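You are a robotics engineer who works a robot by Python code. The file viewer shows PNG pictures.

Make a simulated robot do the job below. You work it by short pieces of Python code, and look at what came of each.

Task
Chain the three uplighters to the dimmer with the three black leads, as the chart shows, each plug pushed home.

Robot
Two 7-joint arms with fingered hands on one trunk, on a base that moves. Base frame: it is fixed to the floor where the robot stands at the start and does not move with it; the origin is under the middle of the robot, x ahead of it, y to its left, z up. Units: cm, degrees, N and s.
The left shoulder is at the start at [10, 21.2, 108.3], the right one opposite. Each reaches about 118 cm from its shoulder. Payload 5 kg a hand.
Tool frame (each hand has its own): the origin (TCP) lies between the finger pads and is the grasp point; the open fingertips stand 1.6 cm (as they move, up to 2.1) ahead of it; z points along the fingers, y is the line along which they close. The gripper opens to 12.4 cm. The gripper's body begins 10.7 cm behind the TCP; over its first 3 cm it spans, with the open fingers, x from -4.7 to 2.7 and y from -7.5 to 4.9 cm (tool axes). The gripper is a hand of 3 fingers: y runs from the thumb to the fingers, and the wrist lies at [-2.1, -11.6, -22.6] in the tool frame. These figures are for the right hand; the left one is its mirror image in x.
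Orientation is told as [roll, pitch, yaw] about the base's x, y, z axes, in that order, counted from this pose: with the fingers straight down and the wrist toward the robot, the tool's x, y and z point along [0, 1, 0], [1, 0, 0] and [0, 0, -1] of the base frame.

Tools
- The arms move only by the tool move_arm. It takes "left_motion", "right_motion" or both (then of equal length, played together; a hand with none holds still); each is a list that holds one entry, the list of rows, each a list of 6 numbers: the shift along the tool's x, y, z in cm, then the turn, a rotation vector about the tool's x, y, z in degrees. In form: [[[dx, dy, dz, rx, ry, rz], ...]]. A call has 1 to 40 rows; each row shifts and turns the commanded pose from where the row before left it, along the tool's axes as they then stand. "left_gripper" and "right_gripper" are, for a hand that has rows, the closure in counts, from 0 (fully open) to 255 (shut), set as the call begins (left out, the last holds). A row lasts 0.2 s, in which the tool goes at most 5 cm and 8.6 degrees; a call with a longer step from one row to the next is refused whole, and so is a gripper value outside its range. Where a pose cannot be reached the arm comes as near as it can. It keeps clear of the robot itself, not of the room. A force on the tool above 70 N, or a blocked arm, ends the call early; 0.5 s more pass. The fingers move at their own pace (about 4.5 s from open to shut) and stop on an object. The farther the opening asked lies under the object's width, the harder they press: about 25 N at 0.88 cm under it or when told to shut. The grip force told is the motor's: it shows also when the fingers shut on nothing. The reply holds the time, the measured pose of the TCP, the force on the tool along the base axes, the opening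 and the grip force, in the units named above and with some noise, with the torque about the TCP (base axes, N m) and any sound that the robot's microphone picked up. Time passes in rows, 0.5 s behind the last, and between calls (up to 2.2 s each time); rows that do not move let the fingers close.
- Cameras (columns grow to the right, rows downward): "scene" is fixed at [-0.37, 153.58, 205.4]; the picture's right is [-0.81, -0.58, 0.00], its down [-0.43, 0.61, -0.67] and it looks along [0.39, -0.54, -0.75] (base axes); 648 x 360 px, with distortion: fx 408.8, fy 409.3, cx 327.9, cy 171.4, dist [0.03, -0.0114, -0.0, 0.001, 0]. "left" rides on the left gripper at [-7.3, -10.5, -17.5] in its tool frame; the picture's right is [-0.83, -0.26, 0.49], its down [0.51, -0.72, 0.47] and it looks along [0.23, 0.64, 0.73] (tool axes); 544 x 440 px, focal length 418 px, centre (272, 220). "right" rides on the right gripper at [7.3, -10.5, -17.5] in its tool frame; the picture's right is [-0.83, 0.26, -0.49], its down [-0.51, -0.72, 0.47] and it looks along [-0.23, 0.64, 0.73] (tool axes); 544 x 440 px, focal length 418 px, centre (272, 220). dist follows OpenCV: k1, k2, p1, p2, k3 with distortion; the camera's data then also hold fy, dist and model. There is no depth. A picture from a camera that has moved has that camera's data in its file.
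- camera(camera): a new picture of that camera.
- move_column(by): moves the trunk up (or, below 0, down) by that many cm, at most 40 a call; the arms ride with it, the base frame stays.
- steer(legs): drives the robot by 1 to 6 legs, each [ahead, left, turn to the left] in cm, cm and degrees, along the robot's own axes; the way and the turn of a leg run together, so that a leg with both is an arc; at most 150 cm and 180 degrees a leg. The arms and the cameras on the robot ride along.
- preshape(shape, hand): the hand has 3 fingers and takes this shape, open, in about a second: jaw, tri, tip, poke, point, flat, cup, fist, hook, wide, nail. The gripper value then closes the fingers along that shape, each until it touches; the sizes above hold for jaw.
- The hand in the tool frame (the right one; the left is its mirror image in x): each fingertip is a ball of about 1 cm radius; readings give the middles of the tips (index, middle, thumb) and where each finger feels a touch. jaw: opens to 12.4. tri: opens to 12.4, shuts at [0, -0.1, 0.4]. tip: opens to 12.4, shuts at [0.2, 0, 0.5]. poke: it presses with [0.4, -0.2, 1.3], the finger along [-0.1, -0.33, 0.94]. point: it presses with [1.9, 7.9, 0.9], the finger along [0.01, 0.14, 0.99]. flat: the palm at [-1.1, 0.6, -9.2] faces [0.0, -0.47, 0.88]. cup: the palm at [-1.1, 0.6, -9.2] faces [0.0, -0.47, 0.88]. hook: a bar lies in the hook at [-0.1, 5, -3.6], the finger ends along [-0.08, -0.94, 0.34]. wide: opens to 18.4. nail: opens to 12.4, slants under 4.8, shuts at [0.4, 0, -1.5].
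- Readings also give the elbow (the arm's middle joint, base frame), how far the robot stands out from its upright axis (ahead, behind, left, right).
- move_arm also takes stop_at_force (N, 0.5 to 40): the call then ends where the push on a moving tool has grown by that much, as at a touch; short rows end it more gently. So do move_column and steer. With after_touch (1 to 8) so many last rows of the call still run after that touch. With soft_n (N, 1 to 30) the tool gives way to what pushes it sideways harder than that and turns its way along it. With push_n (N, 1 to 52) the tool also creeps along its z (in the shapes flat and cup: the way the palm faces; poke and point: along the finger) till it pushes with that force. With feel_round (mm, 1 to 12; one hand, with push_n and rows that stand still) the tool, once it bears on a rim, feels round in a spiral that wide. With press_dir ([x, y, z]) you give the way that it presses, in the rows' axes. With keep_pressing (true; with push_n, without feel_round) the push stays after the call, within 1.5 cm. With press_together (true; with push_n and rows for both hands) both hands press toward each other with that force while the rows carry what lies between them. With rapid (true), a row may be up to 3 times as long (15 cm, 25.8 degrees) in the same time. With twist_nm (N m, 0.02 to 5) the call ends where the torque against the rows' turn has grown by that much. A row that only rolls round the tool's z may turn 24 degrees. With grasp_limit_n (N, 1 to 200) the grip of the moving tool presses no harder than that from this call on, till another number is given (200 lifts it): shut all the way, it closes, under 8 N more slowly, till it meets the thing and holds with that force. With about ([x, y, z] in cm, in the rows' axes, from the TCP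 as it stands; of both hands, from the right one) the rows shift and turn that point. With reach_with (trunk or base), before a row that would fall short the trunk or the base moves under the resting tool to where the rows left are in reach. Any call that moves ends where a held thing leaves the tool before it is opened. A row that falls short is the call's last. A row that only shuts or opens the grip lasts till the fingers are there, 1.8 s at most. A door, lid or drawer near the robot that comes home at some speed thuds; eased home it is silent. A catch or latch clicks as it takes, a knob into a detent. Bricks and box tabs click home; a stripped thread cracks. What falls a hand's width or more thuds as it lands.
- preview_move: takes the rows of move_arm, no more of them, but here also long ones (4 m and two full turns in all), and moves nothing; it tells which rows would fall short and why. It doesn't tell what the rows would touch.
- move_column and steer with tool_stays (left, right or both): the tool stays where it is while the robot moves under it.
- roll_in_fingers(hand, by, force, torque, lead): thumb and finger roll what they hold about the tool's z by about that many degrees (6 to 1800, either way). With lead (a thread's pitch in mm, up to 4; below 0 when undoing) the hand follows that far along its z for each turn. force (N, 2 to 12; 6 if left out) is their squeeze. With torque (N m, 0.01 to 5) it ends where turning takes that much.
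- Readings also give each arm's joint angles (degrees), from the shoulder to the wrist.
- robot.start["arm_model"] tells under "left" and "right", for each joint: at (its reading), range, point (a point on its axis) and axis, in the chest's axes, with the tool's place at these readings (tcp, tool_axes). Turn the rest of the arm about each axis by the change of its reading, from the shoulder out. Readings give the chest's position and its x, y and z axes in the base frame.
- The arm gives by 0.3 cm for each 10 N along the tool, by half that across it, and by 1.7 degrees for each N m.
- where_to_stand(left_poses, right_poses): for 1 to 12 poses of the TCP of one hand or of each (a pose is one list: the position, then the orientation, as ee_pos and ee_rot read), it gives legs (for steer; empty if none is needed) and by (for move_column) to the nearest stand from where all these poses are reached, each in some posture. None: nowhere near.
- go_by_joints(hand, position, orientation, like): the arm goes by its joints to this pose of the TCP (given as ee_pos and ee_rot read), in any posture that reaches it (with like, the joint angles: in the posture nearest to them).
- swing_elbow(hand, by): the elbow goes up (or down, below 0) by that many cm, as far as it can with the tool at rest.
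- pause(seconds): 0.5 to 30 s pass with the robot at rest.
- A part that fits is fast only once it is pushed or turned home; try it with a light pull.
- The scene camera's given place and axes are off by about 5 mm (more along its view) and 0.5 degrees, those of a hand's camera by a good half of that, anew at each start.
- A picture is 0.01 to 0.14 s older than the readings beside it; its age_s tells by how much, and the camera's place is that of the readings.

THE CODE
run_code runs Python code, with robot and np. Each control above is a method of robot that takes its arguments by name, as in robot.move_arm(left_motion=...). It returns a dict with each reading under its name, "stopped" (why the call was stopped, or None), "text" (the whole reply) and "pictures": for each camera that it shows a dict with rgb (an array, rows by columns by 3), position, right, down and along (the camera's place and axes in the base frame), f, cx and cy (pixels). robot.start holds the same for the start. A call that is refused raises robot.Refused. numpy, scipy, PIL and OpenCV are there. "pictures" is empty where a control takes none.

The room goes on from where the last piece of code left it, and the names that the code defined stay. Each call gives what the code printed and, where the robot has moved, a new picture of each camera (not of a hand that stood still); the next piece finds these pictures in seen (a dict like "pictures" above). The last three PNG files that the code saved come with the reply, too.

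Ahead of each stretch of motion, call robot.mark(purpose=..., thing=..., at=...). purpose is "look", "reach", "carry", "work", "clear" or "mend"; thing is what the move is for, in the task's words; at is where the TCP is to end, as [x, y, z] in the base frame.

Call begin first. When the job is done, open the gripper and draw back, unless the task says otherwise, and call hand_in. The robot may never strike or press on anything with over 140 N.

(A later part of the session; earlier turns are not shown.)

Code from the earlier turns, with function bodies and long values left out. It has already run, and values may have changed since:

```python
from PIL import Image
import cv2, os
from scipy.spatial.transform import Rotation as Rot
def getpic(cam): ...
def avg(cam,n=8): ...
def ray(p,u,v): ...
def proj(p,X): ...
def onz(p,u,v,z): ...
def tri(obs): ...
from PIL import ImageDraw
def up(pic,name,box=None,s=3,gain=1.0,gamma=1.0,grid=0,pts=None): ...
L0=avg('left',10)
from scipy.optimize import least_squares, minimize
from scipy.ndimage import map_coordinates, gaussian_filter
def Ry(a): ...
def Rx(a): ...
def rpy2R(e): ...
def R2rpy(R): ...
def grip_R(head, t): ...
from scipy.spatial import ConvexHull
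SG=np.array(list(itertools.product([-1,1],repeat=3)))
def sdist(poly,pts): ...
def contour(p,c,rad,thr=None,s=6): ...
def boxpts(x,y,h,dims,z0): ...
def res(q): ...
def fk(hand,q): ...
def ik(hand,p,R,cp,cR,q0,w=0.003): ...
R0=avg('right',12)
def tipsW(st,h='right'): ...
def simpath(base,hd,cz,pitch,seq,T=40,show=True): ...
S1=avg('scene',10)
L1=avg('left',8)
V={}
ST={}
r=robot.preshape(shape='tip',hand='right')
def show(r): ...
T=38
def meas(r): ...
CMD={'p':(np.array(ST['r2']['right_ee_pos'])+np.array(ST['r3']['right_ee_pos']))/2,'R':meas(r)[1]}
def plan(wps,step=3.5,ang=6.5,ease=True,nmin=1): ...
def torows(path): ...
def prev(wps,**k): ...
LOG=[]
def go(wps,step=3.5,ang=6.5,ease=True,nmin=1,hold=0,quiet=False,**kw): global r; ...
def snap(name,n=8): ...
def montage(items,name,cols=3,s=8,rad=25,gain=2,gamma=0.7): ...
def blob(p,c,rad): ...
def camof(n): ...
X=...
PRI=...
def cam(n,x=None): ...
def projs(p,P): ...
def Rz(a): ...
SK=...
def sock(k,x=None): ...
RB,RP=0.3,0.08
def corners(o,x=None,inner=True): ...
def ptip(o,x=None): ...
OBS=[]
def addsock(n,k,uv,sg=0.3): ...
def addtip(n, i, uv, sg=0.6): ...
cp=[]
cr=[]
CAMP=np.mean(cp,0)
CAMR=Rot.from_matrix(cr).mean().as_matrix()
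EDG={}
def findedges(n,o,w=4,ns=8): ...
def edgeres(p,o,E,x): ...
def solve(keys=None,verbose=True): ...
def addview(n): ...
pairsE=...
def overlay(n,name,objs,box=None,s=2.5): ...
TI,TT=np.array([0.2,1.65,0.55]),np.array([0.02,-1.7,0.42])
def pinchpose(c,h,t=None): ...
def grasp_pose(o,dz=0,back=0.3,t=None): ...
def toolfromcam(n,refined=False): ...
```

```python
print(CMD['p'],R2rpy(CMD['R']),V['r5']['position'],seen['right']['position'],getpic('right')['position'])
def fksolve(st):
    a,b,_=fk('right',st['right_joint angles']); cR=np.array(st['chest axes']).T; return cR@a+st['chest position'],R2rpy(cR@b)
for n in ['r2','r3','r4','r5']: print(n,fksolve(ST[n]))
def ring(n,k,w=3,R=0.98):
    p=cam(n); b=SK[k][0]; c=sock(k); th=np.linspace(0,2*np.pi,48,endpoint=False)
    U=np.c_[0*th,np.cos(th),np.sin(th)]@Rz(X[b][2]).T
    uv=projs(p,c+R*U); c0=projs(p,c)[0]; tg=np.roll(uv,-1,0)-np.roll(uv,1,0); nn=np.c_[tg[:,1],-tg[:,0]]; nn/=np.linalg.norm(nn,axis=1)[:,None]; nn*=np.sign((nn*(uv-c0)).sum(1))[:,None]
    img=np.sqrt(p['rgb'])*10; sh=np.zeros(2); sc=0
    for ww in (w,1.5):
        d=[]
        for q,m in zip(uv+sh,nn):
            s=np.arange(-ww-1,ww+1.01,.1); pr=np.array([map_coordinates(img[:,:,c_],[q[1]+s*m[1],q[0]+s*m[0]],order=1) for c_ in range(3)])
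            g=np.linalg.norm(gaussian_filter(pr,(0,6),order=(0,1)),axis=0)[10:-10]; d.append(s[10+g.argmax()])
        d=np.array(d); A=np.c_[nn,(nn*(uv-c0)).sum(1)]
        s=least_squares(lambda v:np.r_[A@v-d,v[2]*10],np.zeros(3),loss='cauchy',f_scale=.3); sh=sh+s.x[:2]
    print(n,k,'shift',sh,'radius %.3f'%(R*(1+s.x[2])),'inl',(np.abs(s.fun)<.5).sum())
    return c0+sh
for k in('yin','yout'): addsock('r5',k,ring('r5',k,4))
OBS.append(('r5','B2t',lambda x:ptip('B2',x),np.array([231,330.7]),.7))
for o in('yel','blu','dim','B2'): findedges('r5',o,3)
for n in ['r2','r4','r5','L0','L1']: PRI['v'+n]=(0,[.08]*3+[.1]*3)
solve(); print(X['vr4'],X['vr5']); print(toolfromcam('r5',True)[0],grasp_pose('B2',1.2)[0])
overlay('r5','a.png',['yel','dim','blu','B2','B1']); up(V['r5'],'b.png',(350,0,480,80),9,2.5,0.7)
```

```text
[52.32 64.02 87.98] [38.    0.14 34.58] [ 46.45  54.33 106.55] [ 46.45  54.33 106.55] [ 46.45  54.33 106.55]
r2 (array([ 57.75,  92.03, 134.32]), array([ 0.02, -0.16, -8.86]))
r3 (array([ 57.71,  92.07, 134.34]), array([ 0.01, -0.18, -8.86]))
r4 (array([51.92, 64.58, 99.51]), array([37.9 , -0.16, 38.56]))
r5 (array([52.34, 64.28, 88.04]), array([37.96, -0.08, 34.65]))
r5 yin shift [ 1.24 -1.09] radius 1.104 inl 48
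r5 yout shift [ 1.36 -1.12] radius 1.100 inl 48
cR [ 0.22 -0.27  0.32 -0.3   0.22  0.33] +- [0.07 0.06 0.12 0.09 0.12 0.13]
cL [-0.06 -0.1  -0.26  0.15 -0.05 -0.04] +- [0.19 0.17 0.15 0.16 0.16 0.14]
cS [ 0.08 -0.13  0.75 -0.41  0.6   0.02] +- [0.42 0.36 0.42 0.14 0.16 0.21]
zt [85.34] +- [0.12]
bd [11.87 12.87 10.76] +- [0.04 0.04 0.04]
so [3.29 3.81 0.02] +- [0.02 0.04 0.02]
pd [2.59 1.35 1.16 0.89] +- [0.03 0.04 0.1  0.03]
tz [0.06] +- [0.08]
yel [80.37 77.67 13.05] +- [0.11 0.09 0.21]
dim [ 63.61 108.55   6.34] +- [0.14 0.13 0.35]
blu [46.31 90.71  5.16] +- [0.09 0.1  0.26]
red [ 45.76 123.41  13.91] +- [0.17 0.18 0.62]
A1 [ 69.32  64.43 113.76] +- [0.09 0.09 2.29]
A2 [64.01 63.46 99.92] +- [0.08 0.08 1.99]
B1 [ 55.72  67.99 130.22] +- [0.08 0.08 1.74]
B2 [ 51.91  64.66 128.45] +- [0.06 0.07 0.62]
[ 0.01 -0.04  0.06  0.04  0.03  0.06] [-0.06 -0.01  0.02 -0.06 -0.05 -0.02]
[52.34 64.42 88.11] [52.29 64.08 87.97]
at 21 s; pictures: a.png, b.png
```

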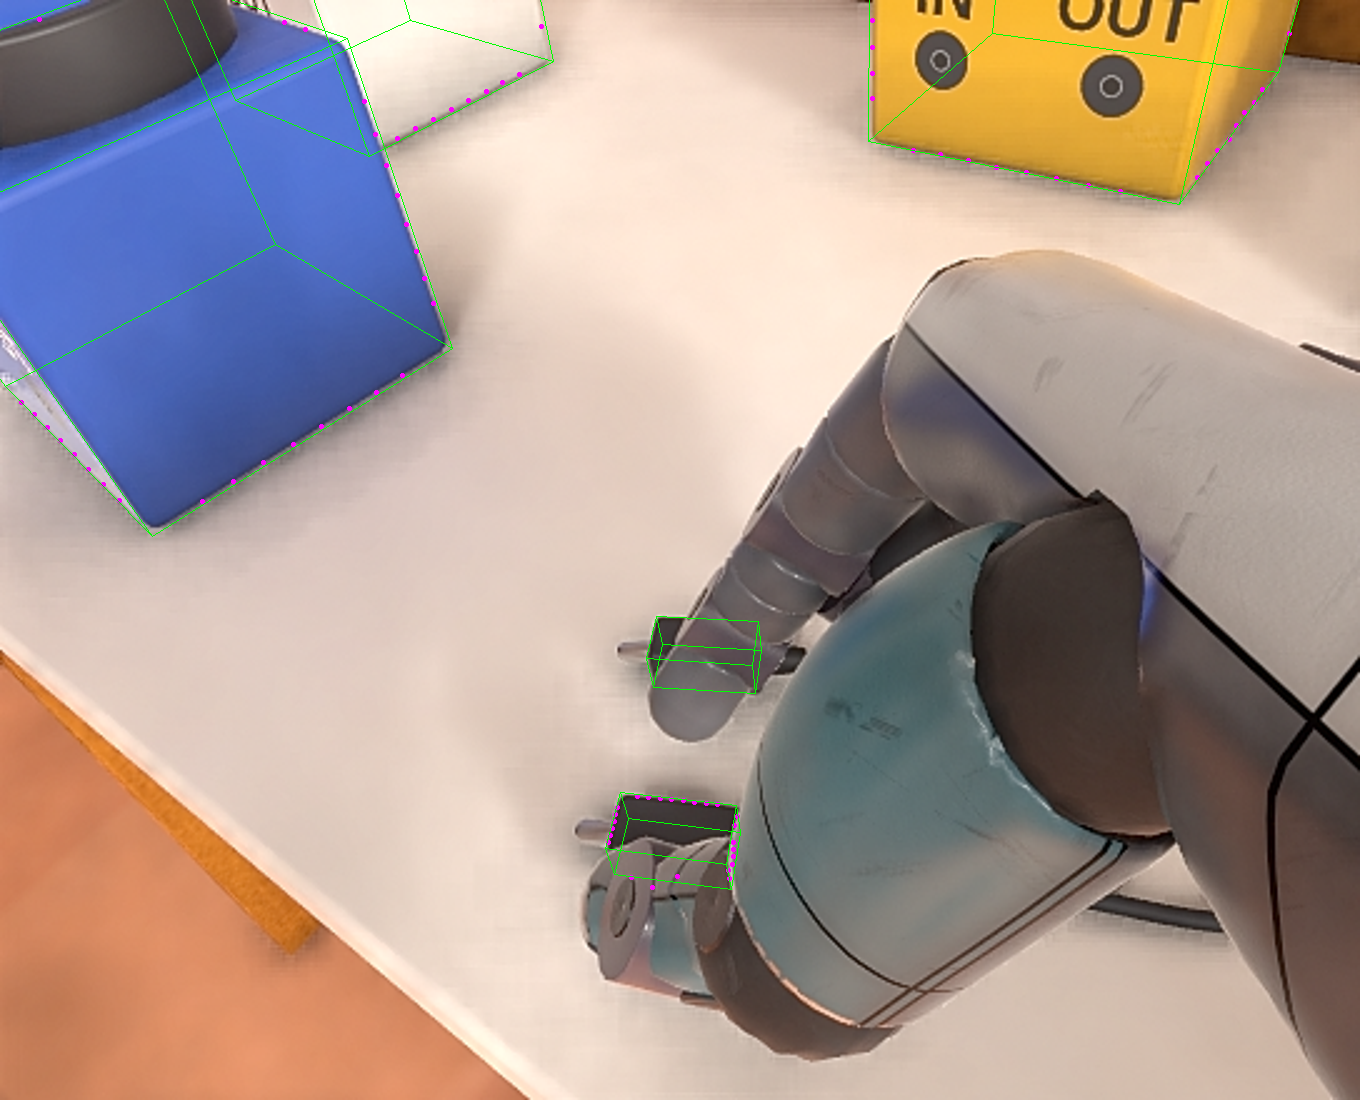

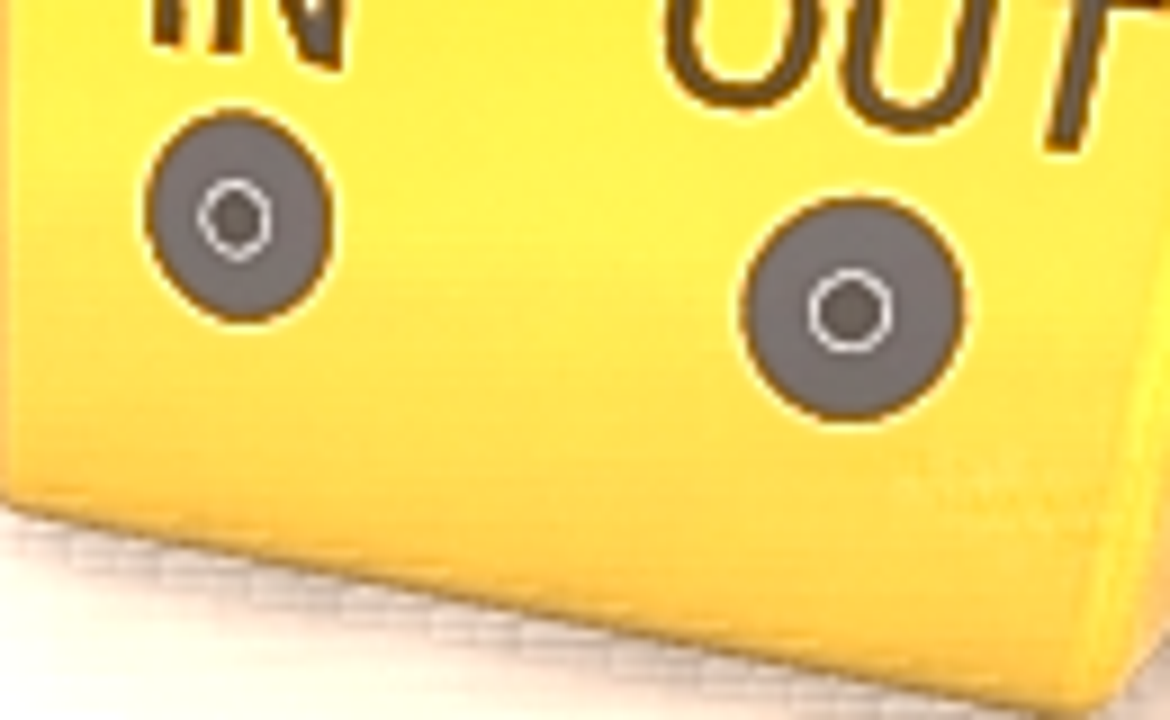

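```python
def fused(st,pic=None):
    p1,R1=meas(st); p2,e2=fksolve(st); R2=rpy2R(e2); ps=[p1,p2,p2]; Rs=[R1,R2]
    if pic is not None:
        A=np.array([pic['right'],pic['down'],pic['along']]).T; Rt=A@CAMR.T; ps.append(pic['position']-Rt@CAMP); Rs.append(Rt)
    return np.mean(ps,0),Rot.from_matrix(Rs).mean().as_matrix()
def refuse(n):
    p,R=fused(ST[n],V[n]); A=R@CAMR; V[n].update(position=p+R@CAMP,right=A[:,0],down=A[:,1],along=A[:,2])
for n in ['r2','r4','r5']: refuse(n)
OBS[:]=[o for o in OBS if not(o[0]=='r4' and o[1].startswith('tip'))]
addtip('r4',0,(275.7,279.3));addtip('r4',2,(256,361.5),1.5)
# fingertip observations must not depend on the view's own pose error
V['r4t']=V['r4']; OBS[:]=[(('r4t',)+o[1:]) if (o[0]=='r4' and o[1].startswith('tip')) else o for o in OBS]
def addview(n):
    X['v'+n]=np.zeros(6); PRI['v'+n]=(0,[.05]*3+[.07]*3)
for n in ['r2','r4','r5']: addview(n)
solve()
def go(wps,step=3.5,ang=6.5,ease=True,nmin=1,hold=0,quiet=False,**kw):
    global r
    path=plan(wps,step,ang,ease,nmin); rows=torows(path)+[[0]*6]*hold
    r=robot.move_arm(right_motion=[rows],**kw)
    return after(path[-1],len(rows))
def after(aim=None,n=0):
    LOG.append({k:v for k,v in r.items() if k!='pictures'}); show(r)
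    p,R=fused(r,getpic('right'))
    if aim is not None: print('pos',p,'meas-aim',p-aim[0],Rot.from_matrix(R@aim[1].T).as_rotvec(degrees=True),'rows',n)
    CMD['p'],CMD['R']=p,R
    return r
def show(r):
    for k in r:
        if k in('text','pictures') or k.startswith('left') or k.startswith('right joints allow') or k in ('stands out','trunk travel left (down, up)','chest axes','robot x, y, heading','right_shape'): continue
        print(k,r[k])
def snap(name,n=8):
    V[name]=avg('right',n); ST[name]={k:v for k,v in r.items() if k!='pictures'}; refuse(name); addview(name); return V[name]
CMD['p'],CMD['R']=toolfromcam('r5',True)
go([grasp_pose('B2',0.4),grasp_pose('B2',-0.3)],step=0.15,ease=False,stop_at_force=2.5)
print(tipsW(r))
snap('r6'); overlay('r6','a.png',['B2','B1'],(180,240,380,440),6)
```

```text
cR [ 0.25 -0.3   0.47 -0.3   0.22  0.37] +- [0.06 0.05 0.1  0.08 0.11 0.12]
cL [-0.03 -0.1  -0.17  0.16 -0.01 -0.02] +- [0.19 0.17 0.14 0.16 0.16 0.14]
cS [ 0.05 -0.1   0.71 -0.43  0.59  0.06] +- [0.42 0.36 0.39 0.14 0.16 0.2 ]
zt [85.16] +- [0.1]
bd [11.89 12.89 10.78] +- [0.03 0.04 0.04]
so [3.29 3.8  0.02] +- [0.02 0.03 0.02]
pd [2.59 1.34 1.21 0.9 ] +- [0.03 0.04 0.1  0.03]
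tz [0.03] +- [0.07]
yel [80.48 77.65 12.97] +- [0.1  0.08 0.2 ]
dim [ 63.72 108.59   6.22] +- [0.13 0.1  0.34]
blu [46.38 90.74  5.11] +- [0.09 0.09 0.25]
red [ 45.85 123.48  13.85] +- [0.16 0.16 0.61]
A1 [ 69.39  64.39 113.76] +- [0.09 0.09 2.33]
A2 [64.08 63.42 99.91] +- [0.08 0.08 2.01]
B1 [ 55.78  67.96 130.2 ] +- [0.08 0.07 1.73]
B2 [ 51.98  64.63 128.37] +- [0.07 0.06 0.62]
stopped stopped in row 11 (right hand): the force on the tool changed by as much as was asked; the commanded pose now lies on the row's line, as far along as the tool got
t 23.6
right_ee_pos [52.21, 63.8, 86.67]
right_ee_rot [38.3, 0.5, 34.7]
right_ft_force [0.8, -0.1, 1.0]
right_wrist_torque [-0.04, 0.02, 0.0]
right_gripper_width 2.39
right_grasp_force 0.1
right_fingertips [[0.18, 2.29, 0.53], [-1.36, -0.4, -5.71], [0.21, -2.47, 0.36]]
right_touch [None, None, [-0.69, -2.59, 1.68]]
right_joint angles [63.9, 45.1, -39.9, 79.1, 103.6, -72.9, -18.4]
right_elbow [7.71, 40.21, 102.83]
chest position [-10.65, 97.29, 128.78]
stopped in row 11 (right hand) the force on the tool changed by as much as was asked; the commanded pose now lies on the row's line, as far along as the tool got
pos [52.3  63.86 86.61] meas-aim [-0.05 -0.19  0.32] [0.09 0.47 0.15] rows 12
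[[53.82 65.49 86.35]
 [54.53 59.8  90.31]
 [49.96 62.71 86.54]]
at 24 s; pictures: scene, right, a.png
```

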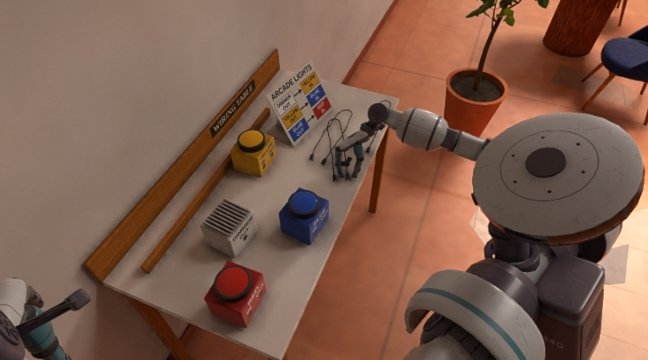

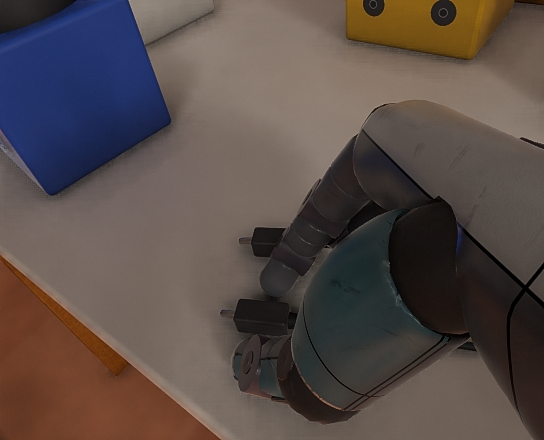

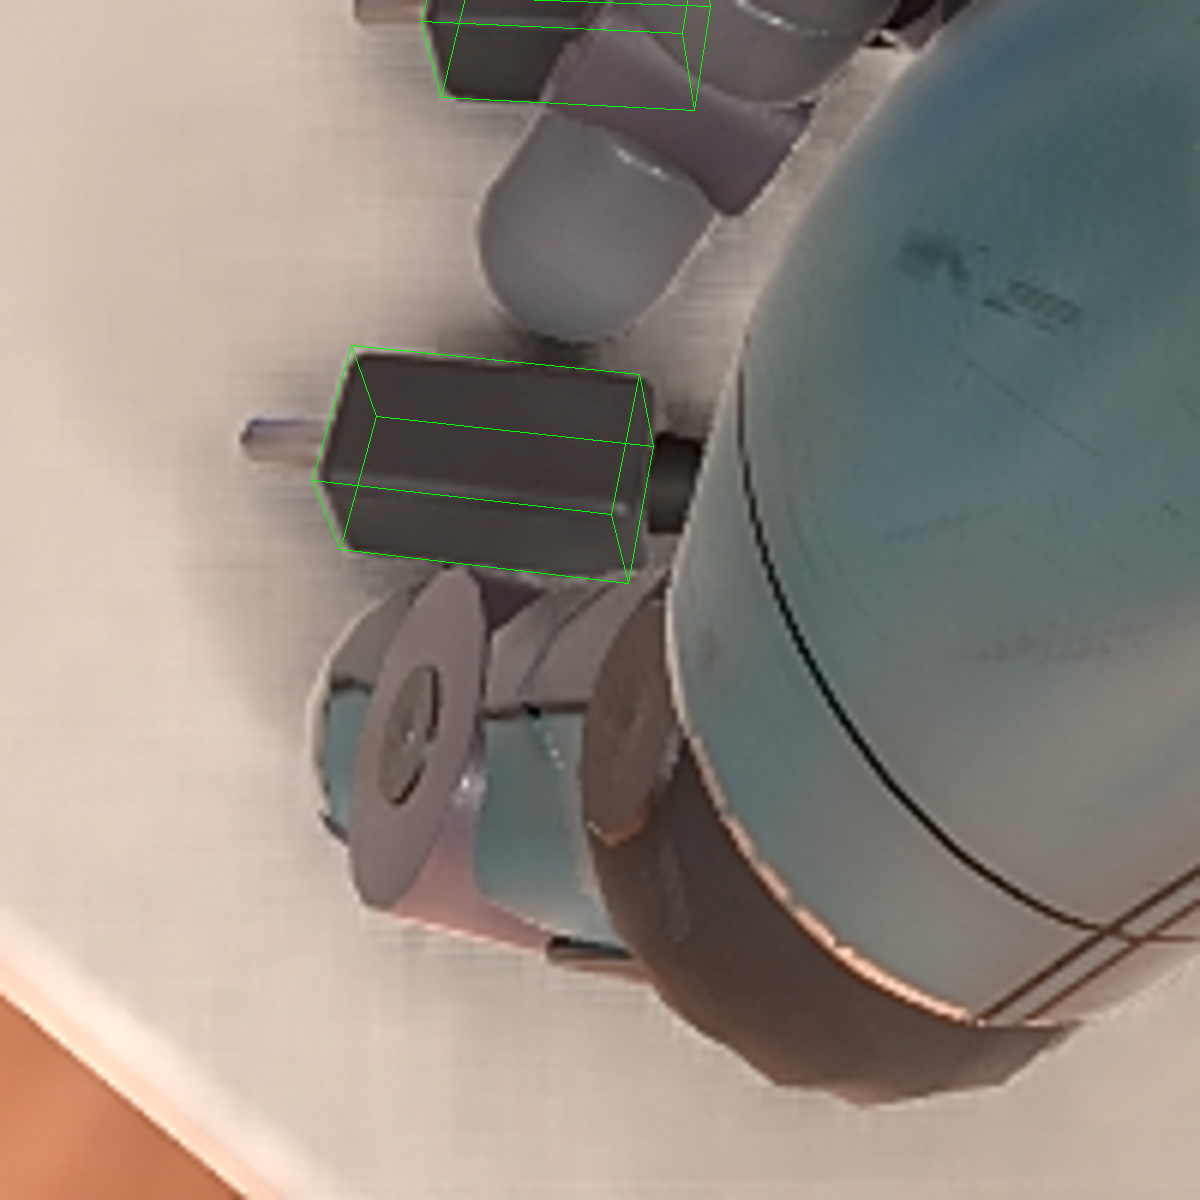

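```python
p,R=grasp_pose('B2',0); p[2]=CMD['p'][2]-0.03
go([(p,R)],nmin=2,hold=4,right_gripper=255)
print(tipsW(r))
snap('r7'); overlay('r7','a.png',['B2','B1'],(180,220,380,420),6)
```

```text
stopped None
t 25.3
right_ee_pos [52.11, 64.05, 86.63]
right_ee_rot [37.8, 0.0, 34.2]
right_ft_force [-0.6, 0.3, -0.1]
right_mean force [-0.25, -0.19, -0.05]
right_wrist_torque [0.01, 0.01, 0.02]
right_gripper_width 1.18
right_grasp_force 11.2
right_fingertips [[0.29, 1.38, 0.41], [-1.29, -0.56, -6.56], [0.05, -1.37, 0.3]]
right_touch [[0.14, 0.86, 0.39], None, [0.13, -0.61, 0.37]]
right_joint angles [63.5, 45.4, -39.7, 80.0, 103.2, -71.9, -18.0]
right_elbow [7.25, 40.19, 102.94]
chest position [-10.65, 97.28, 128.79]
pos [52.31 64.03 86.66] meas-aim [-0.04 -0.02  0.08] [-0.13 -0.2  -0.37] rows 6
[[52.98 65.22 86.48]
 [54.48 59.57 91.02]
 [50.85 63.46 86.42]]
at 25 s; pictures: scene, right, a.png
```

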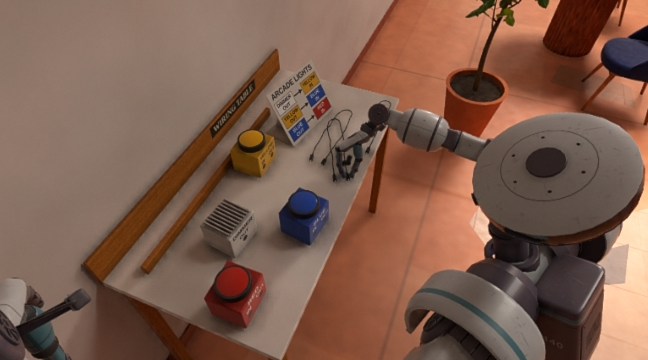

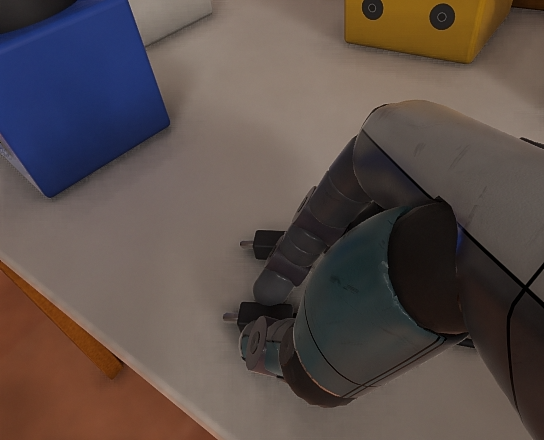

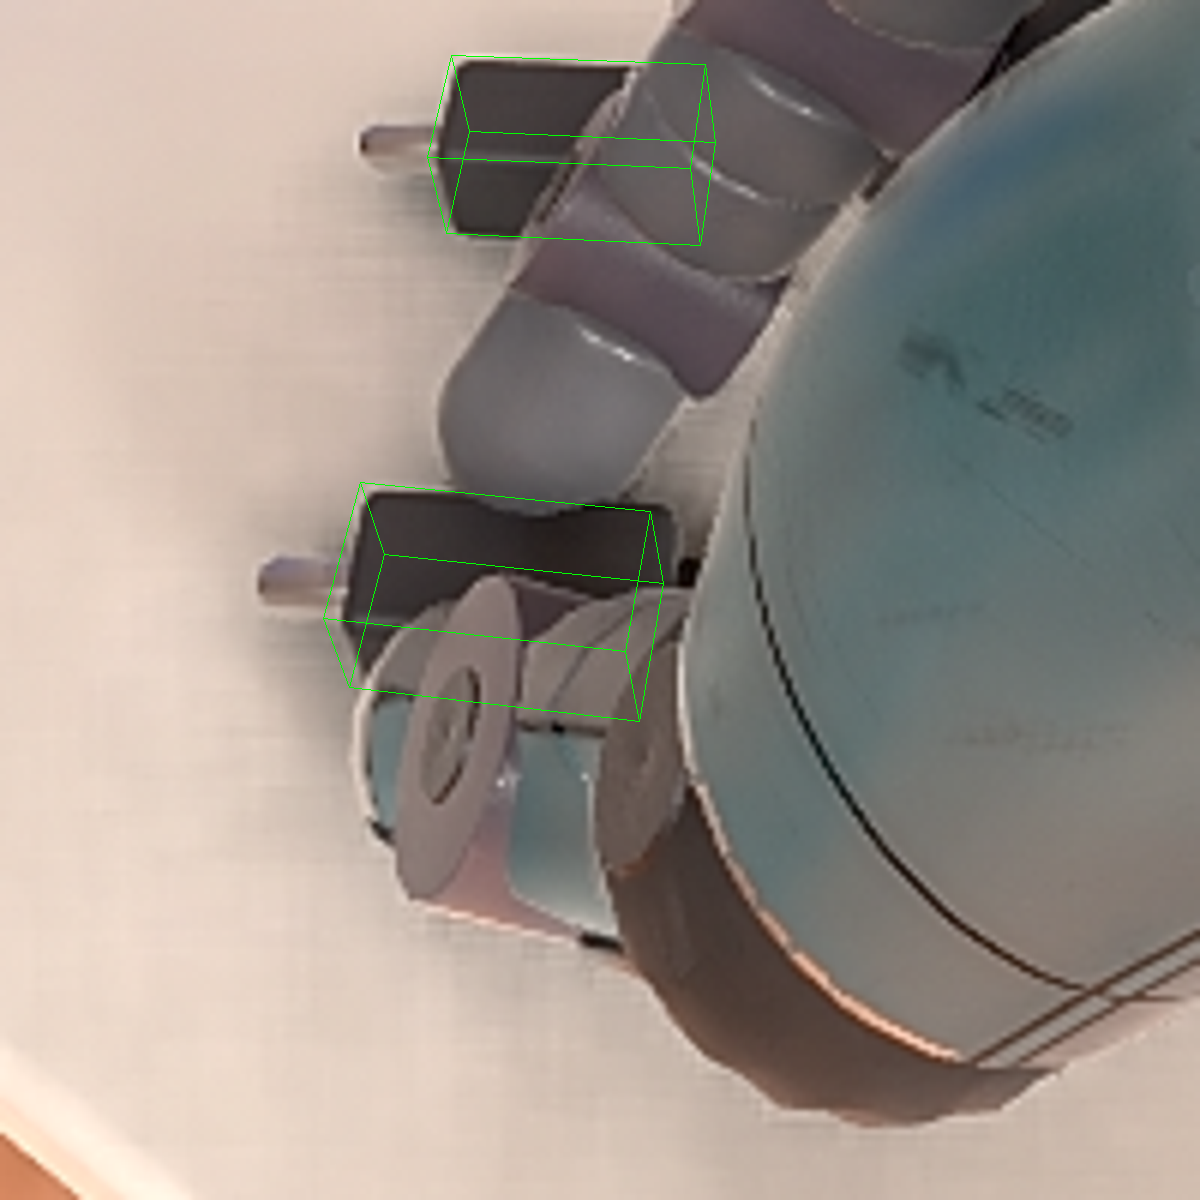

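```python
print(sock('bout'))
robot.mark(purpose='carry',thing='first plug of the lead, to the blue uplighter OUT',at=[44.5,87.3,89.7])
p0=CMD['p'].copy(); R0_=CMD['R'].copy()
w1=(p0+[-0.2,0.3,1.5],R0_); w2=pinchpose([48.5,69,90],108)
w3=pinchpose([42.5,77,90.5],55); w4=pinchpose(sock('bout')+Rz(5.1)@[-6.5,0,0.9],5.1)
prev([w1,w2,w3,w4])
go([w1,w2],step=1.2,ang=5)
snap('r8'); up(V['r8'],'a.png',(180,220,380,420),6,1.8,0.8)
```

```text
[46.66 87.46 88.96]
22 every row is in reach
right fingertips at the last pose, as now bent (base frame): [[40.4, 85.5, 89.9], [34.7, 87.3, 94.5], [39.9, 88.3, 89.9]]
stopped None
t 27.5
right_ee_pos [48.65, 68.71, 90.16]
right_ee_rot [38.3, -0.1, 14.2]
right_ft_force [0.0, -0.3, -0.3]
right_wrist_torque [-0.02, 0.0, -0.01]
right_gripper_width 1.08
right_grasp_force 10.9
right_fingertips [[0.29, 1.38, 0.41], [-1.21, -0.33, -7.22], [0.11, -1.57, 0.31]]
right_touch [[0.26, 0.68, 0.49], None, [0.1, -0.68, 0.42]]
right_joint angles [54.4, 54.6, -37.8, 103.1, 90.4, -52.2, 13.3]
right_elbow [-0.54, 36.2, 104.09]
chest position [-10.66, 97.27, 128.79]
pos [48.69 68.71 90.11] meas-aim [ 0.14  0.1  -0.2 ] [ 0.35 -0.15 -0.04] rows 9
at 28 s; pictures: scene, right, a.png
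```

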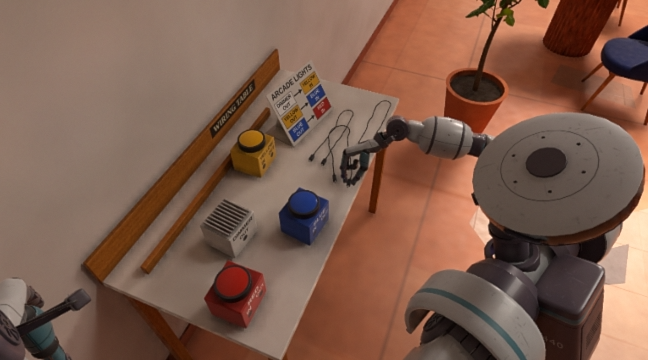

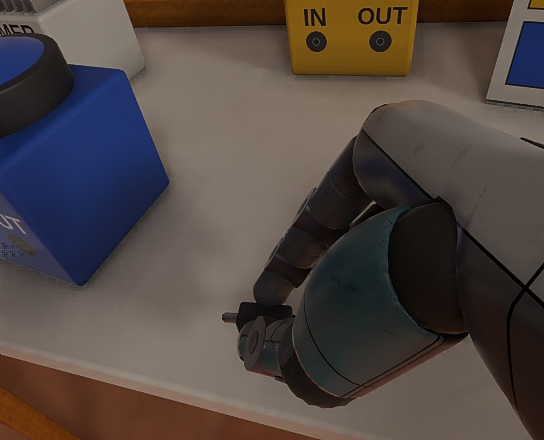

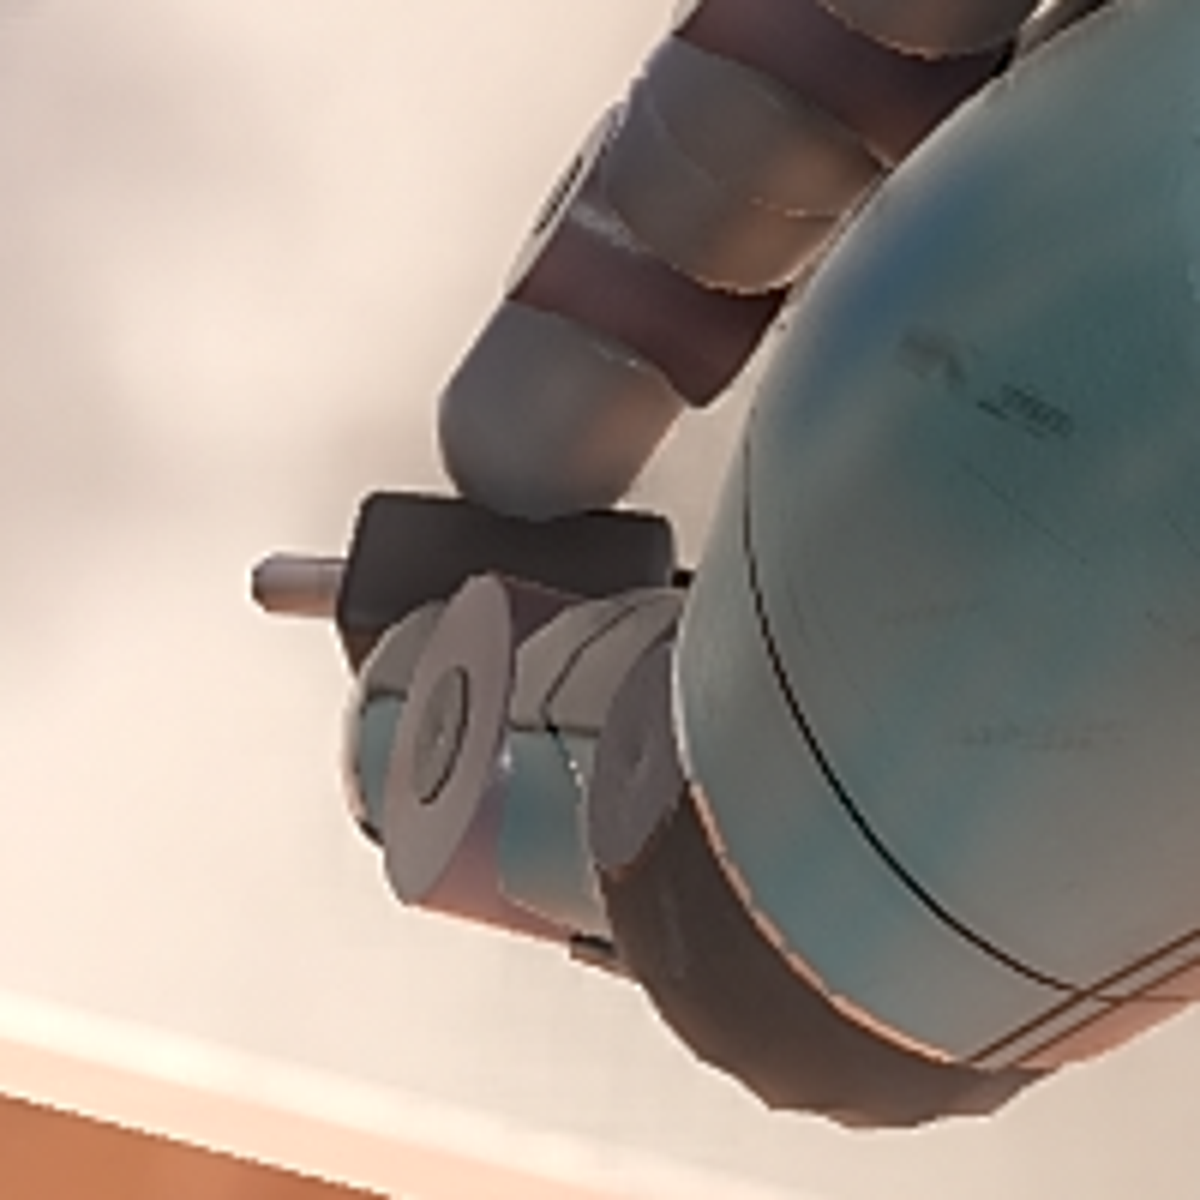

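```python
go([w3,w4],step=2,ang=6.5)
snap('r9'); Sx=avg('scene',6)
overlay('r9','a.png',['blu','red','dim','yel']); up(V['r9'],'b.png',(110,220,330,400),6,1.8,0.8,10,projs(cam('r9'),[sock('bout'),sock('bin')]))
up(Sx,'c.png',(270,90,430,270),6,1.4,0.8)
```

```text
stopped None
t 31.6
right_ee_pos [39.66, 86.82, 90.17]
right_ee_rot [37.9, -0.1, -88.5]
right_ft_force [0.1, -0.1, 0.0]
right_wrist_torque [0.0, 0.01, 0.02]
right_gripper_width 0.98
right_grasp_force 11.2
right_fingertips [[0.29, 1.38, 0.41], [-1.21, -0.33, -7.22], [0.17, -1.49, 0.27]]
right_touch [[0.34, 0.69, 0.57], None, [0.16, -0.68, 0.41]]
right_joint angles [31.3, 3.6, -44.9, 127.5, -48.4, -115.1, 109.8]
right_elbow [-3.12, 73.85, 80.84]
chest position [-10.65, 97.31, 128.75]
pos [39.65 86.88 90.14] meas-aim [-0.14 -0.04 -0.03] [-0.27  0.11  0.24] rows 18
at 32 s; pictures: scene, right, a.png, b.png, c.png
```

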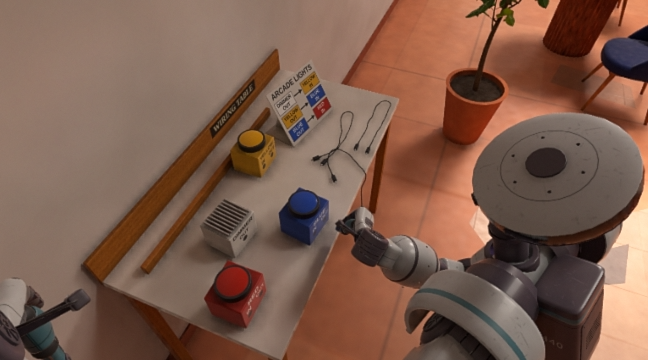

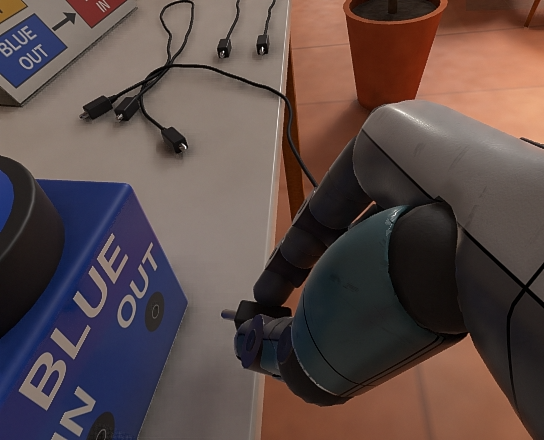

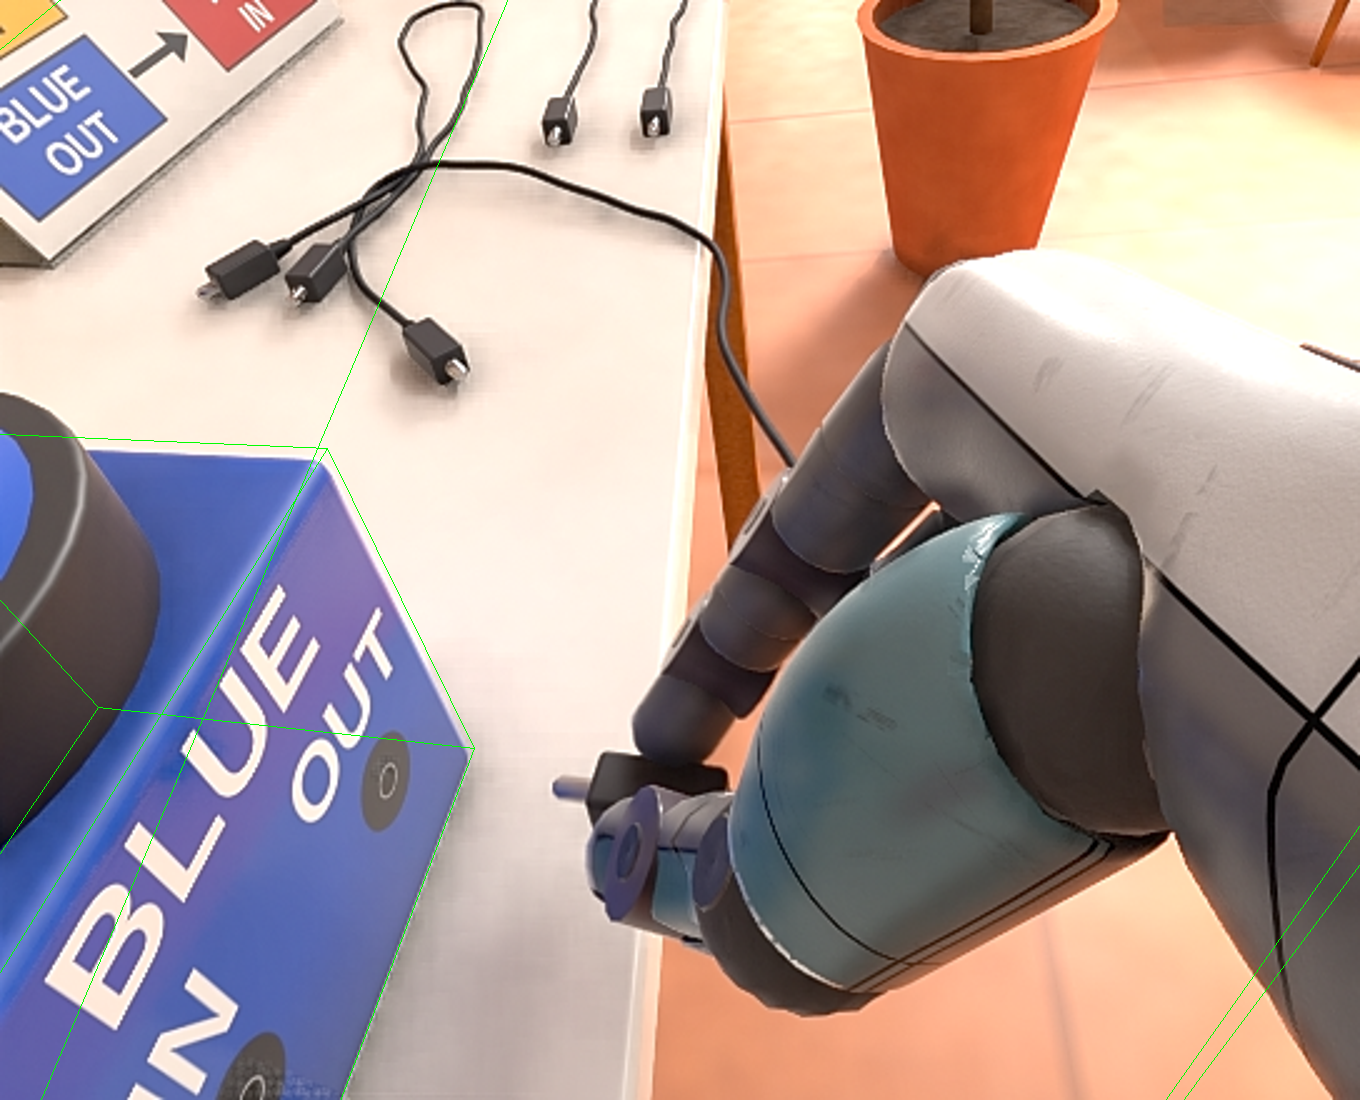

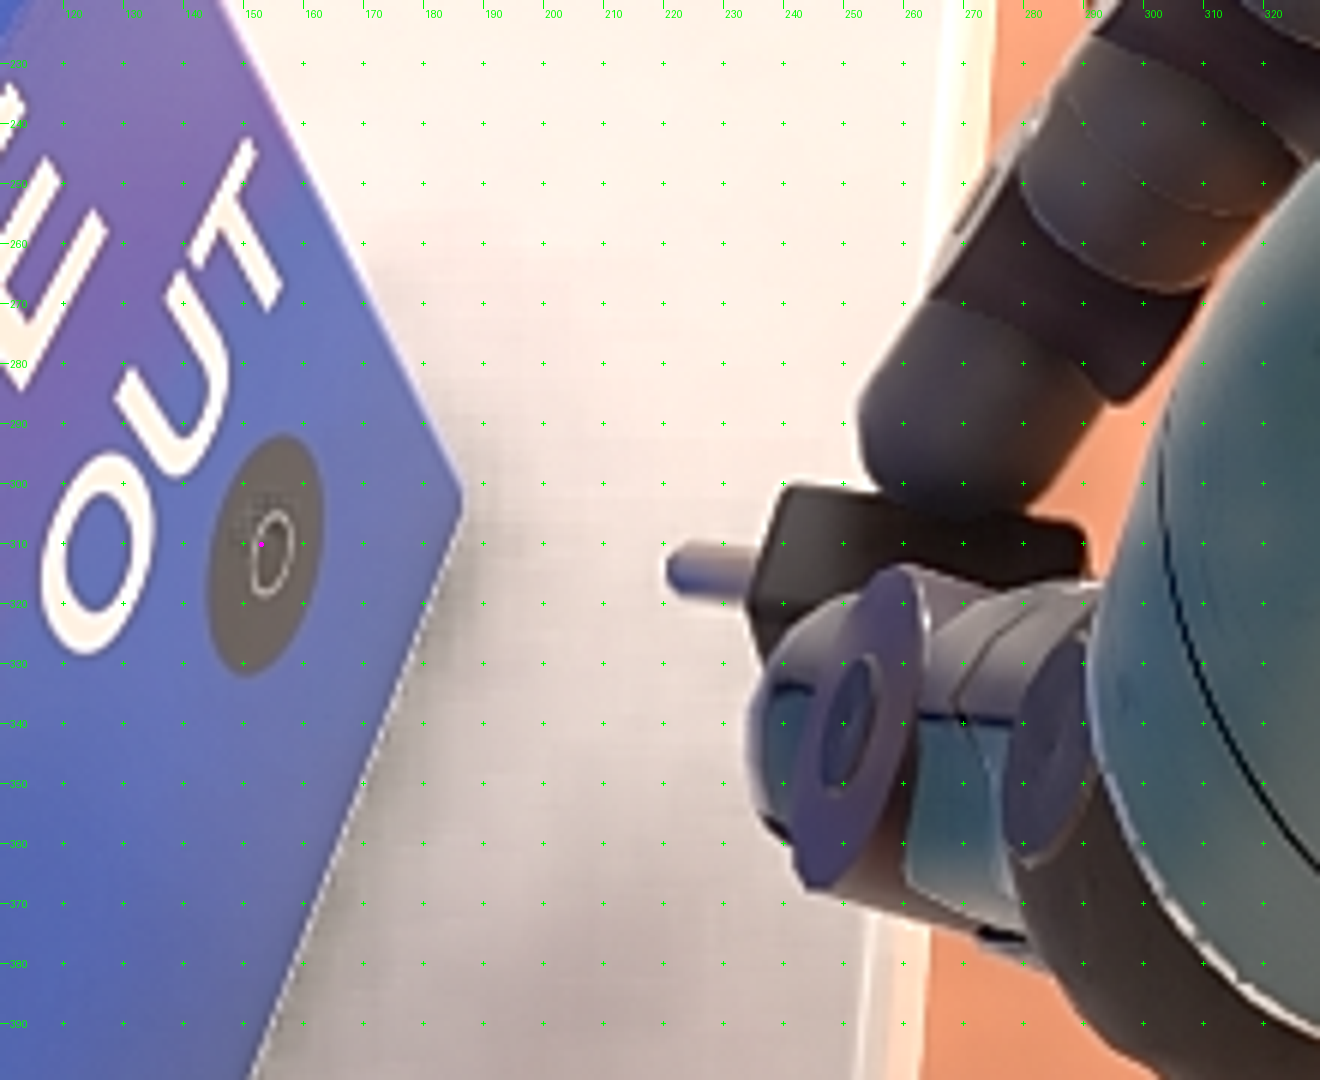

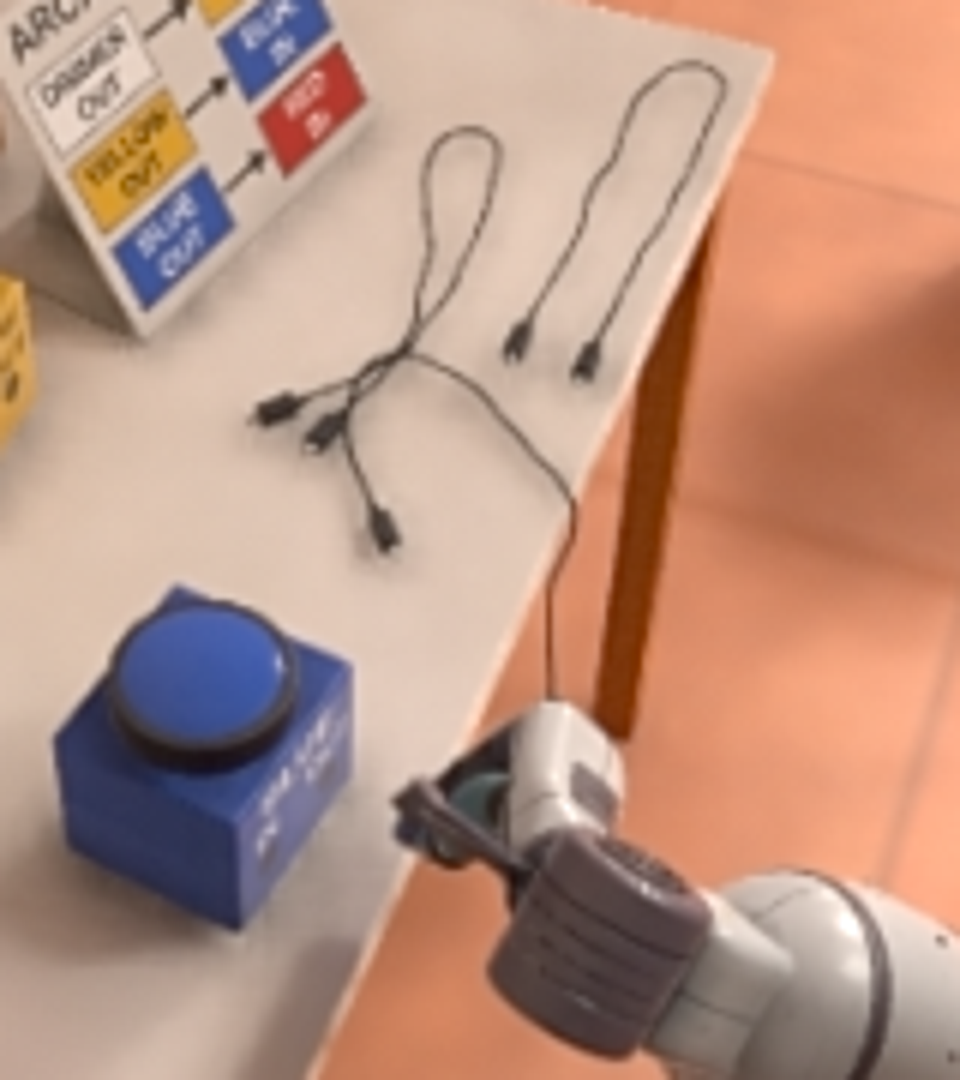

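```python
for n in('r6','r7','r8'):
    for k in('yin','yout'):
        if n=='r8': addsock(n,k,ring(n,k,4,1.1))
    for o in('yel','blu'): findedges(n,o,3)
findedges('r6','B2',3)
X['B2g']=X['B2'].copy(); 
OBS.append(('r6','B2t',lambda x:ptip('B2',x),np.array([220.9,312.2]),.7))
addsock('r9','bout',ring('r9','bout',4,1.1)); findedges('r9','blu',4,14)
solve()
# inner rings of the sockets, where cut off
montage([(cam('r6'),(373,15),projs(cam('r6'),sock('yin'))),(cam('r6'),(443,15),projs(cam('r6'),sock('yout'))),(cam('r7'),(373,15),projs(cam('r7'),sock('yin'))),(cam('r7'),(443,15),projs(cam('r7'),sock('yout'))),(cam('r9'),(101,424),projs(cam('r9'),sock('bin'))),(cam('r8'),(22,244),projs(cam('r8'),sock('bout')))],'a.png',3,12,16)
montage([(V[n],(255,317),[]) for n in('r6','r7','r8','r9')],'b.png',2,9,42,3,0.7)
for n in('r6','r7','r8','r9'): print(n,X['v'+n])
```

```text
r8 yin shift [0.22 1.2 ] radius 1.096 inl 49
r8 yout shift [0.06 1.15] radius 1.092 inl 49
r9 bout shift [1.14 1.62] radius 1.094 inl 49
cR [ 0.23 -0.29  0.45 -0.28  0.23  0.28] +- [0.06 0.05 0.08 0.07 0.11 0.09]
cL [-0.02 -0.14 -0.16  0.1  -0.03 -0.06] +- [0.18 0.17 0.14 0.15 0.16 0.13]
cS [ 0.08 -0.01  0.64 -0.43  0.57  0.05] +- [0.41 0.35 0.37 0.13 0.16 0.19]
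zt [85.01] +- [0.06]
bd [11.9  12.87 10.86] +- [0.03 0.03 0.03]
so [3.3  3.89 0.05] +- [0.01 0.02 0.02]
pd [2.63 1.31 1.33 0.93] +- [0.02 0.03 0.06 0.03]
tz [0.04] +- [0.06]
yel [80.51 77.69 12.93] +- [0.07 0.07 0.17]
dim [ 63.72 108.64   6.16] +- [0.09 0.08 0.33]
blu [46.36 90.78  5.44] +- [0.05 0.05 0.19]
red [ 45.81 123.56  13.8 ] +- [0.11 0.13 0.6 ]
A1 [ 69.41  64.42 114.06] +- [0.07 0.07 2.43]
A2 [ 64.11  63.42 100.2 ] +- [0.06 0.07 2.07]
B1 [ 55.8   67.96 130.33] +- [0.05 0.06 1.72]
B2 [ 51.99  64.61 128.37] +- [0.04 0.04 0.5 ]
B2g [8.65e+07 8.94e+07 1.12e+08] +- [0. 0. 0.]
r6 [ 0.    0.01 -0.02  0.02  0.02 -0.02]
r7 [-0.01 -0.   -0.02  0.02  0.   -0.03]
r8 [-0.01 -0.01 -0.01  0.04 -0.01 -0.03]
r9 [-0.01 -0.03 -0.01  0.03  0.01 -0.  ]
at 32 s; pictures: a.png, b.png
```

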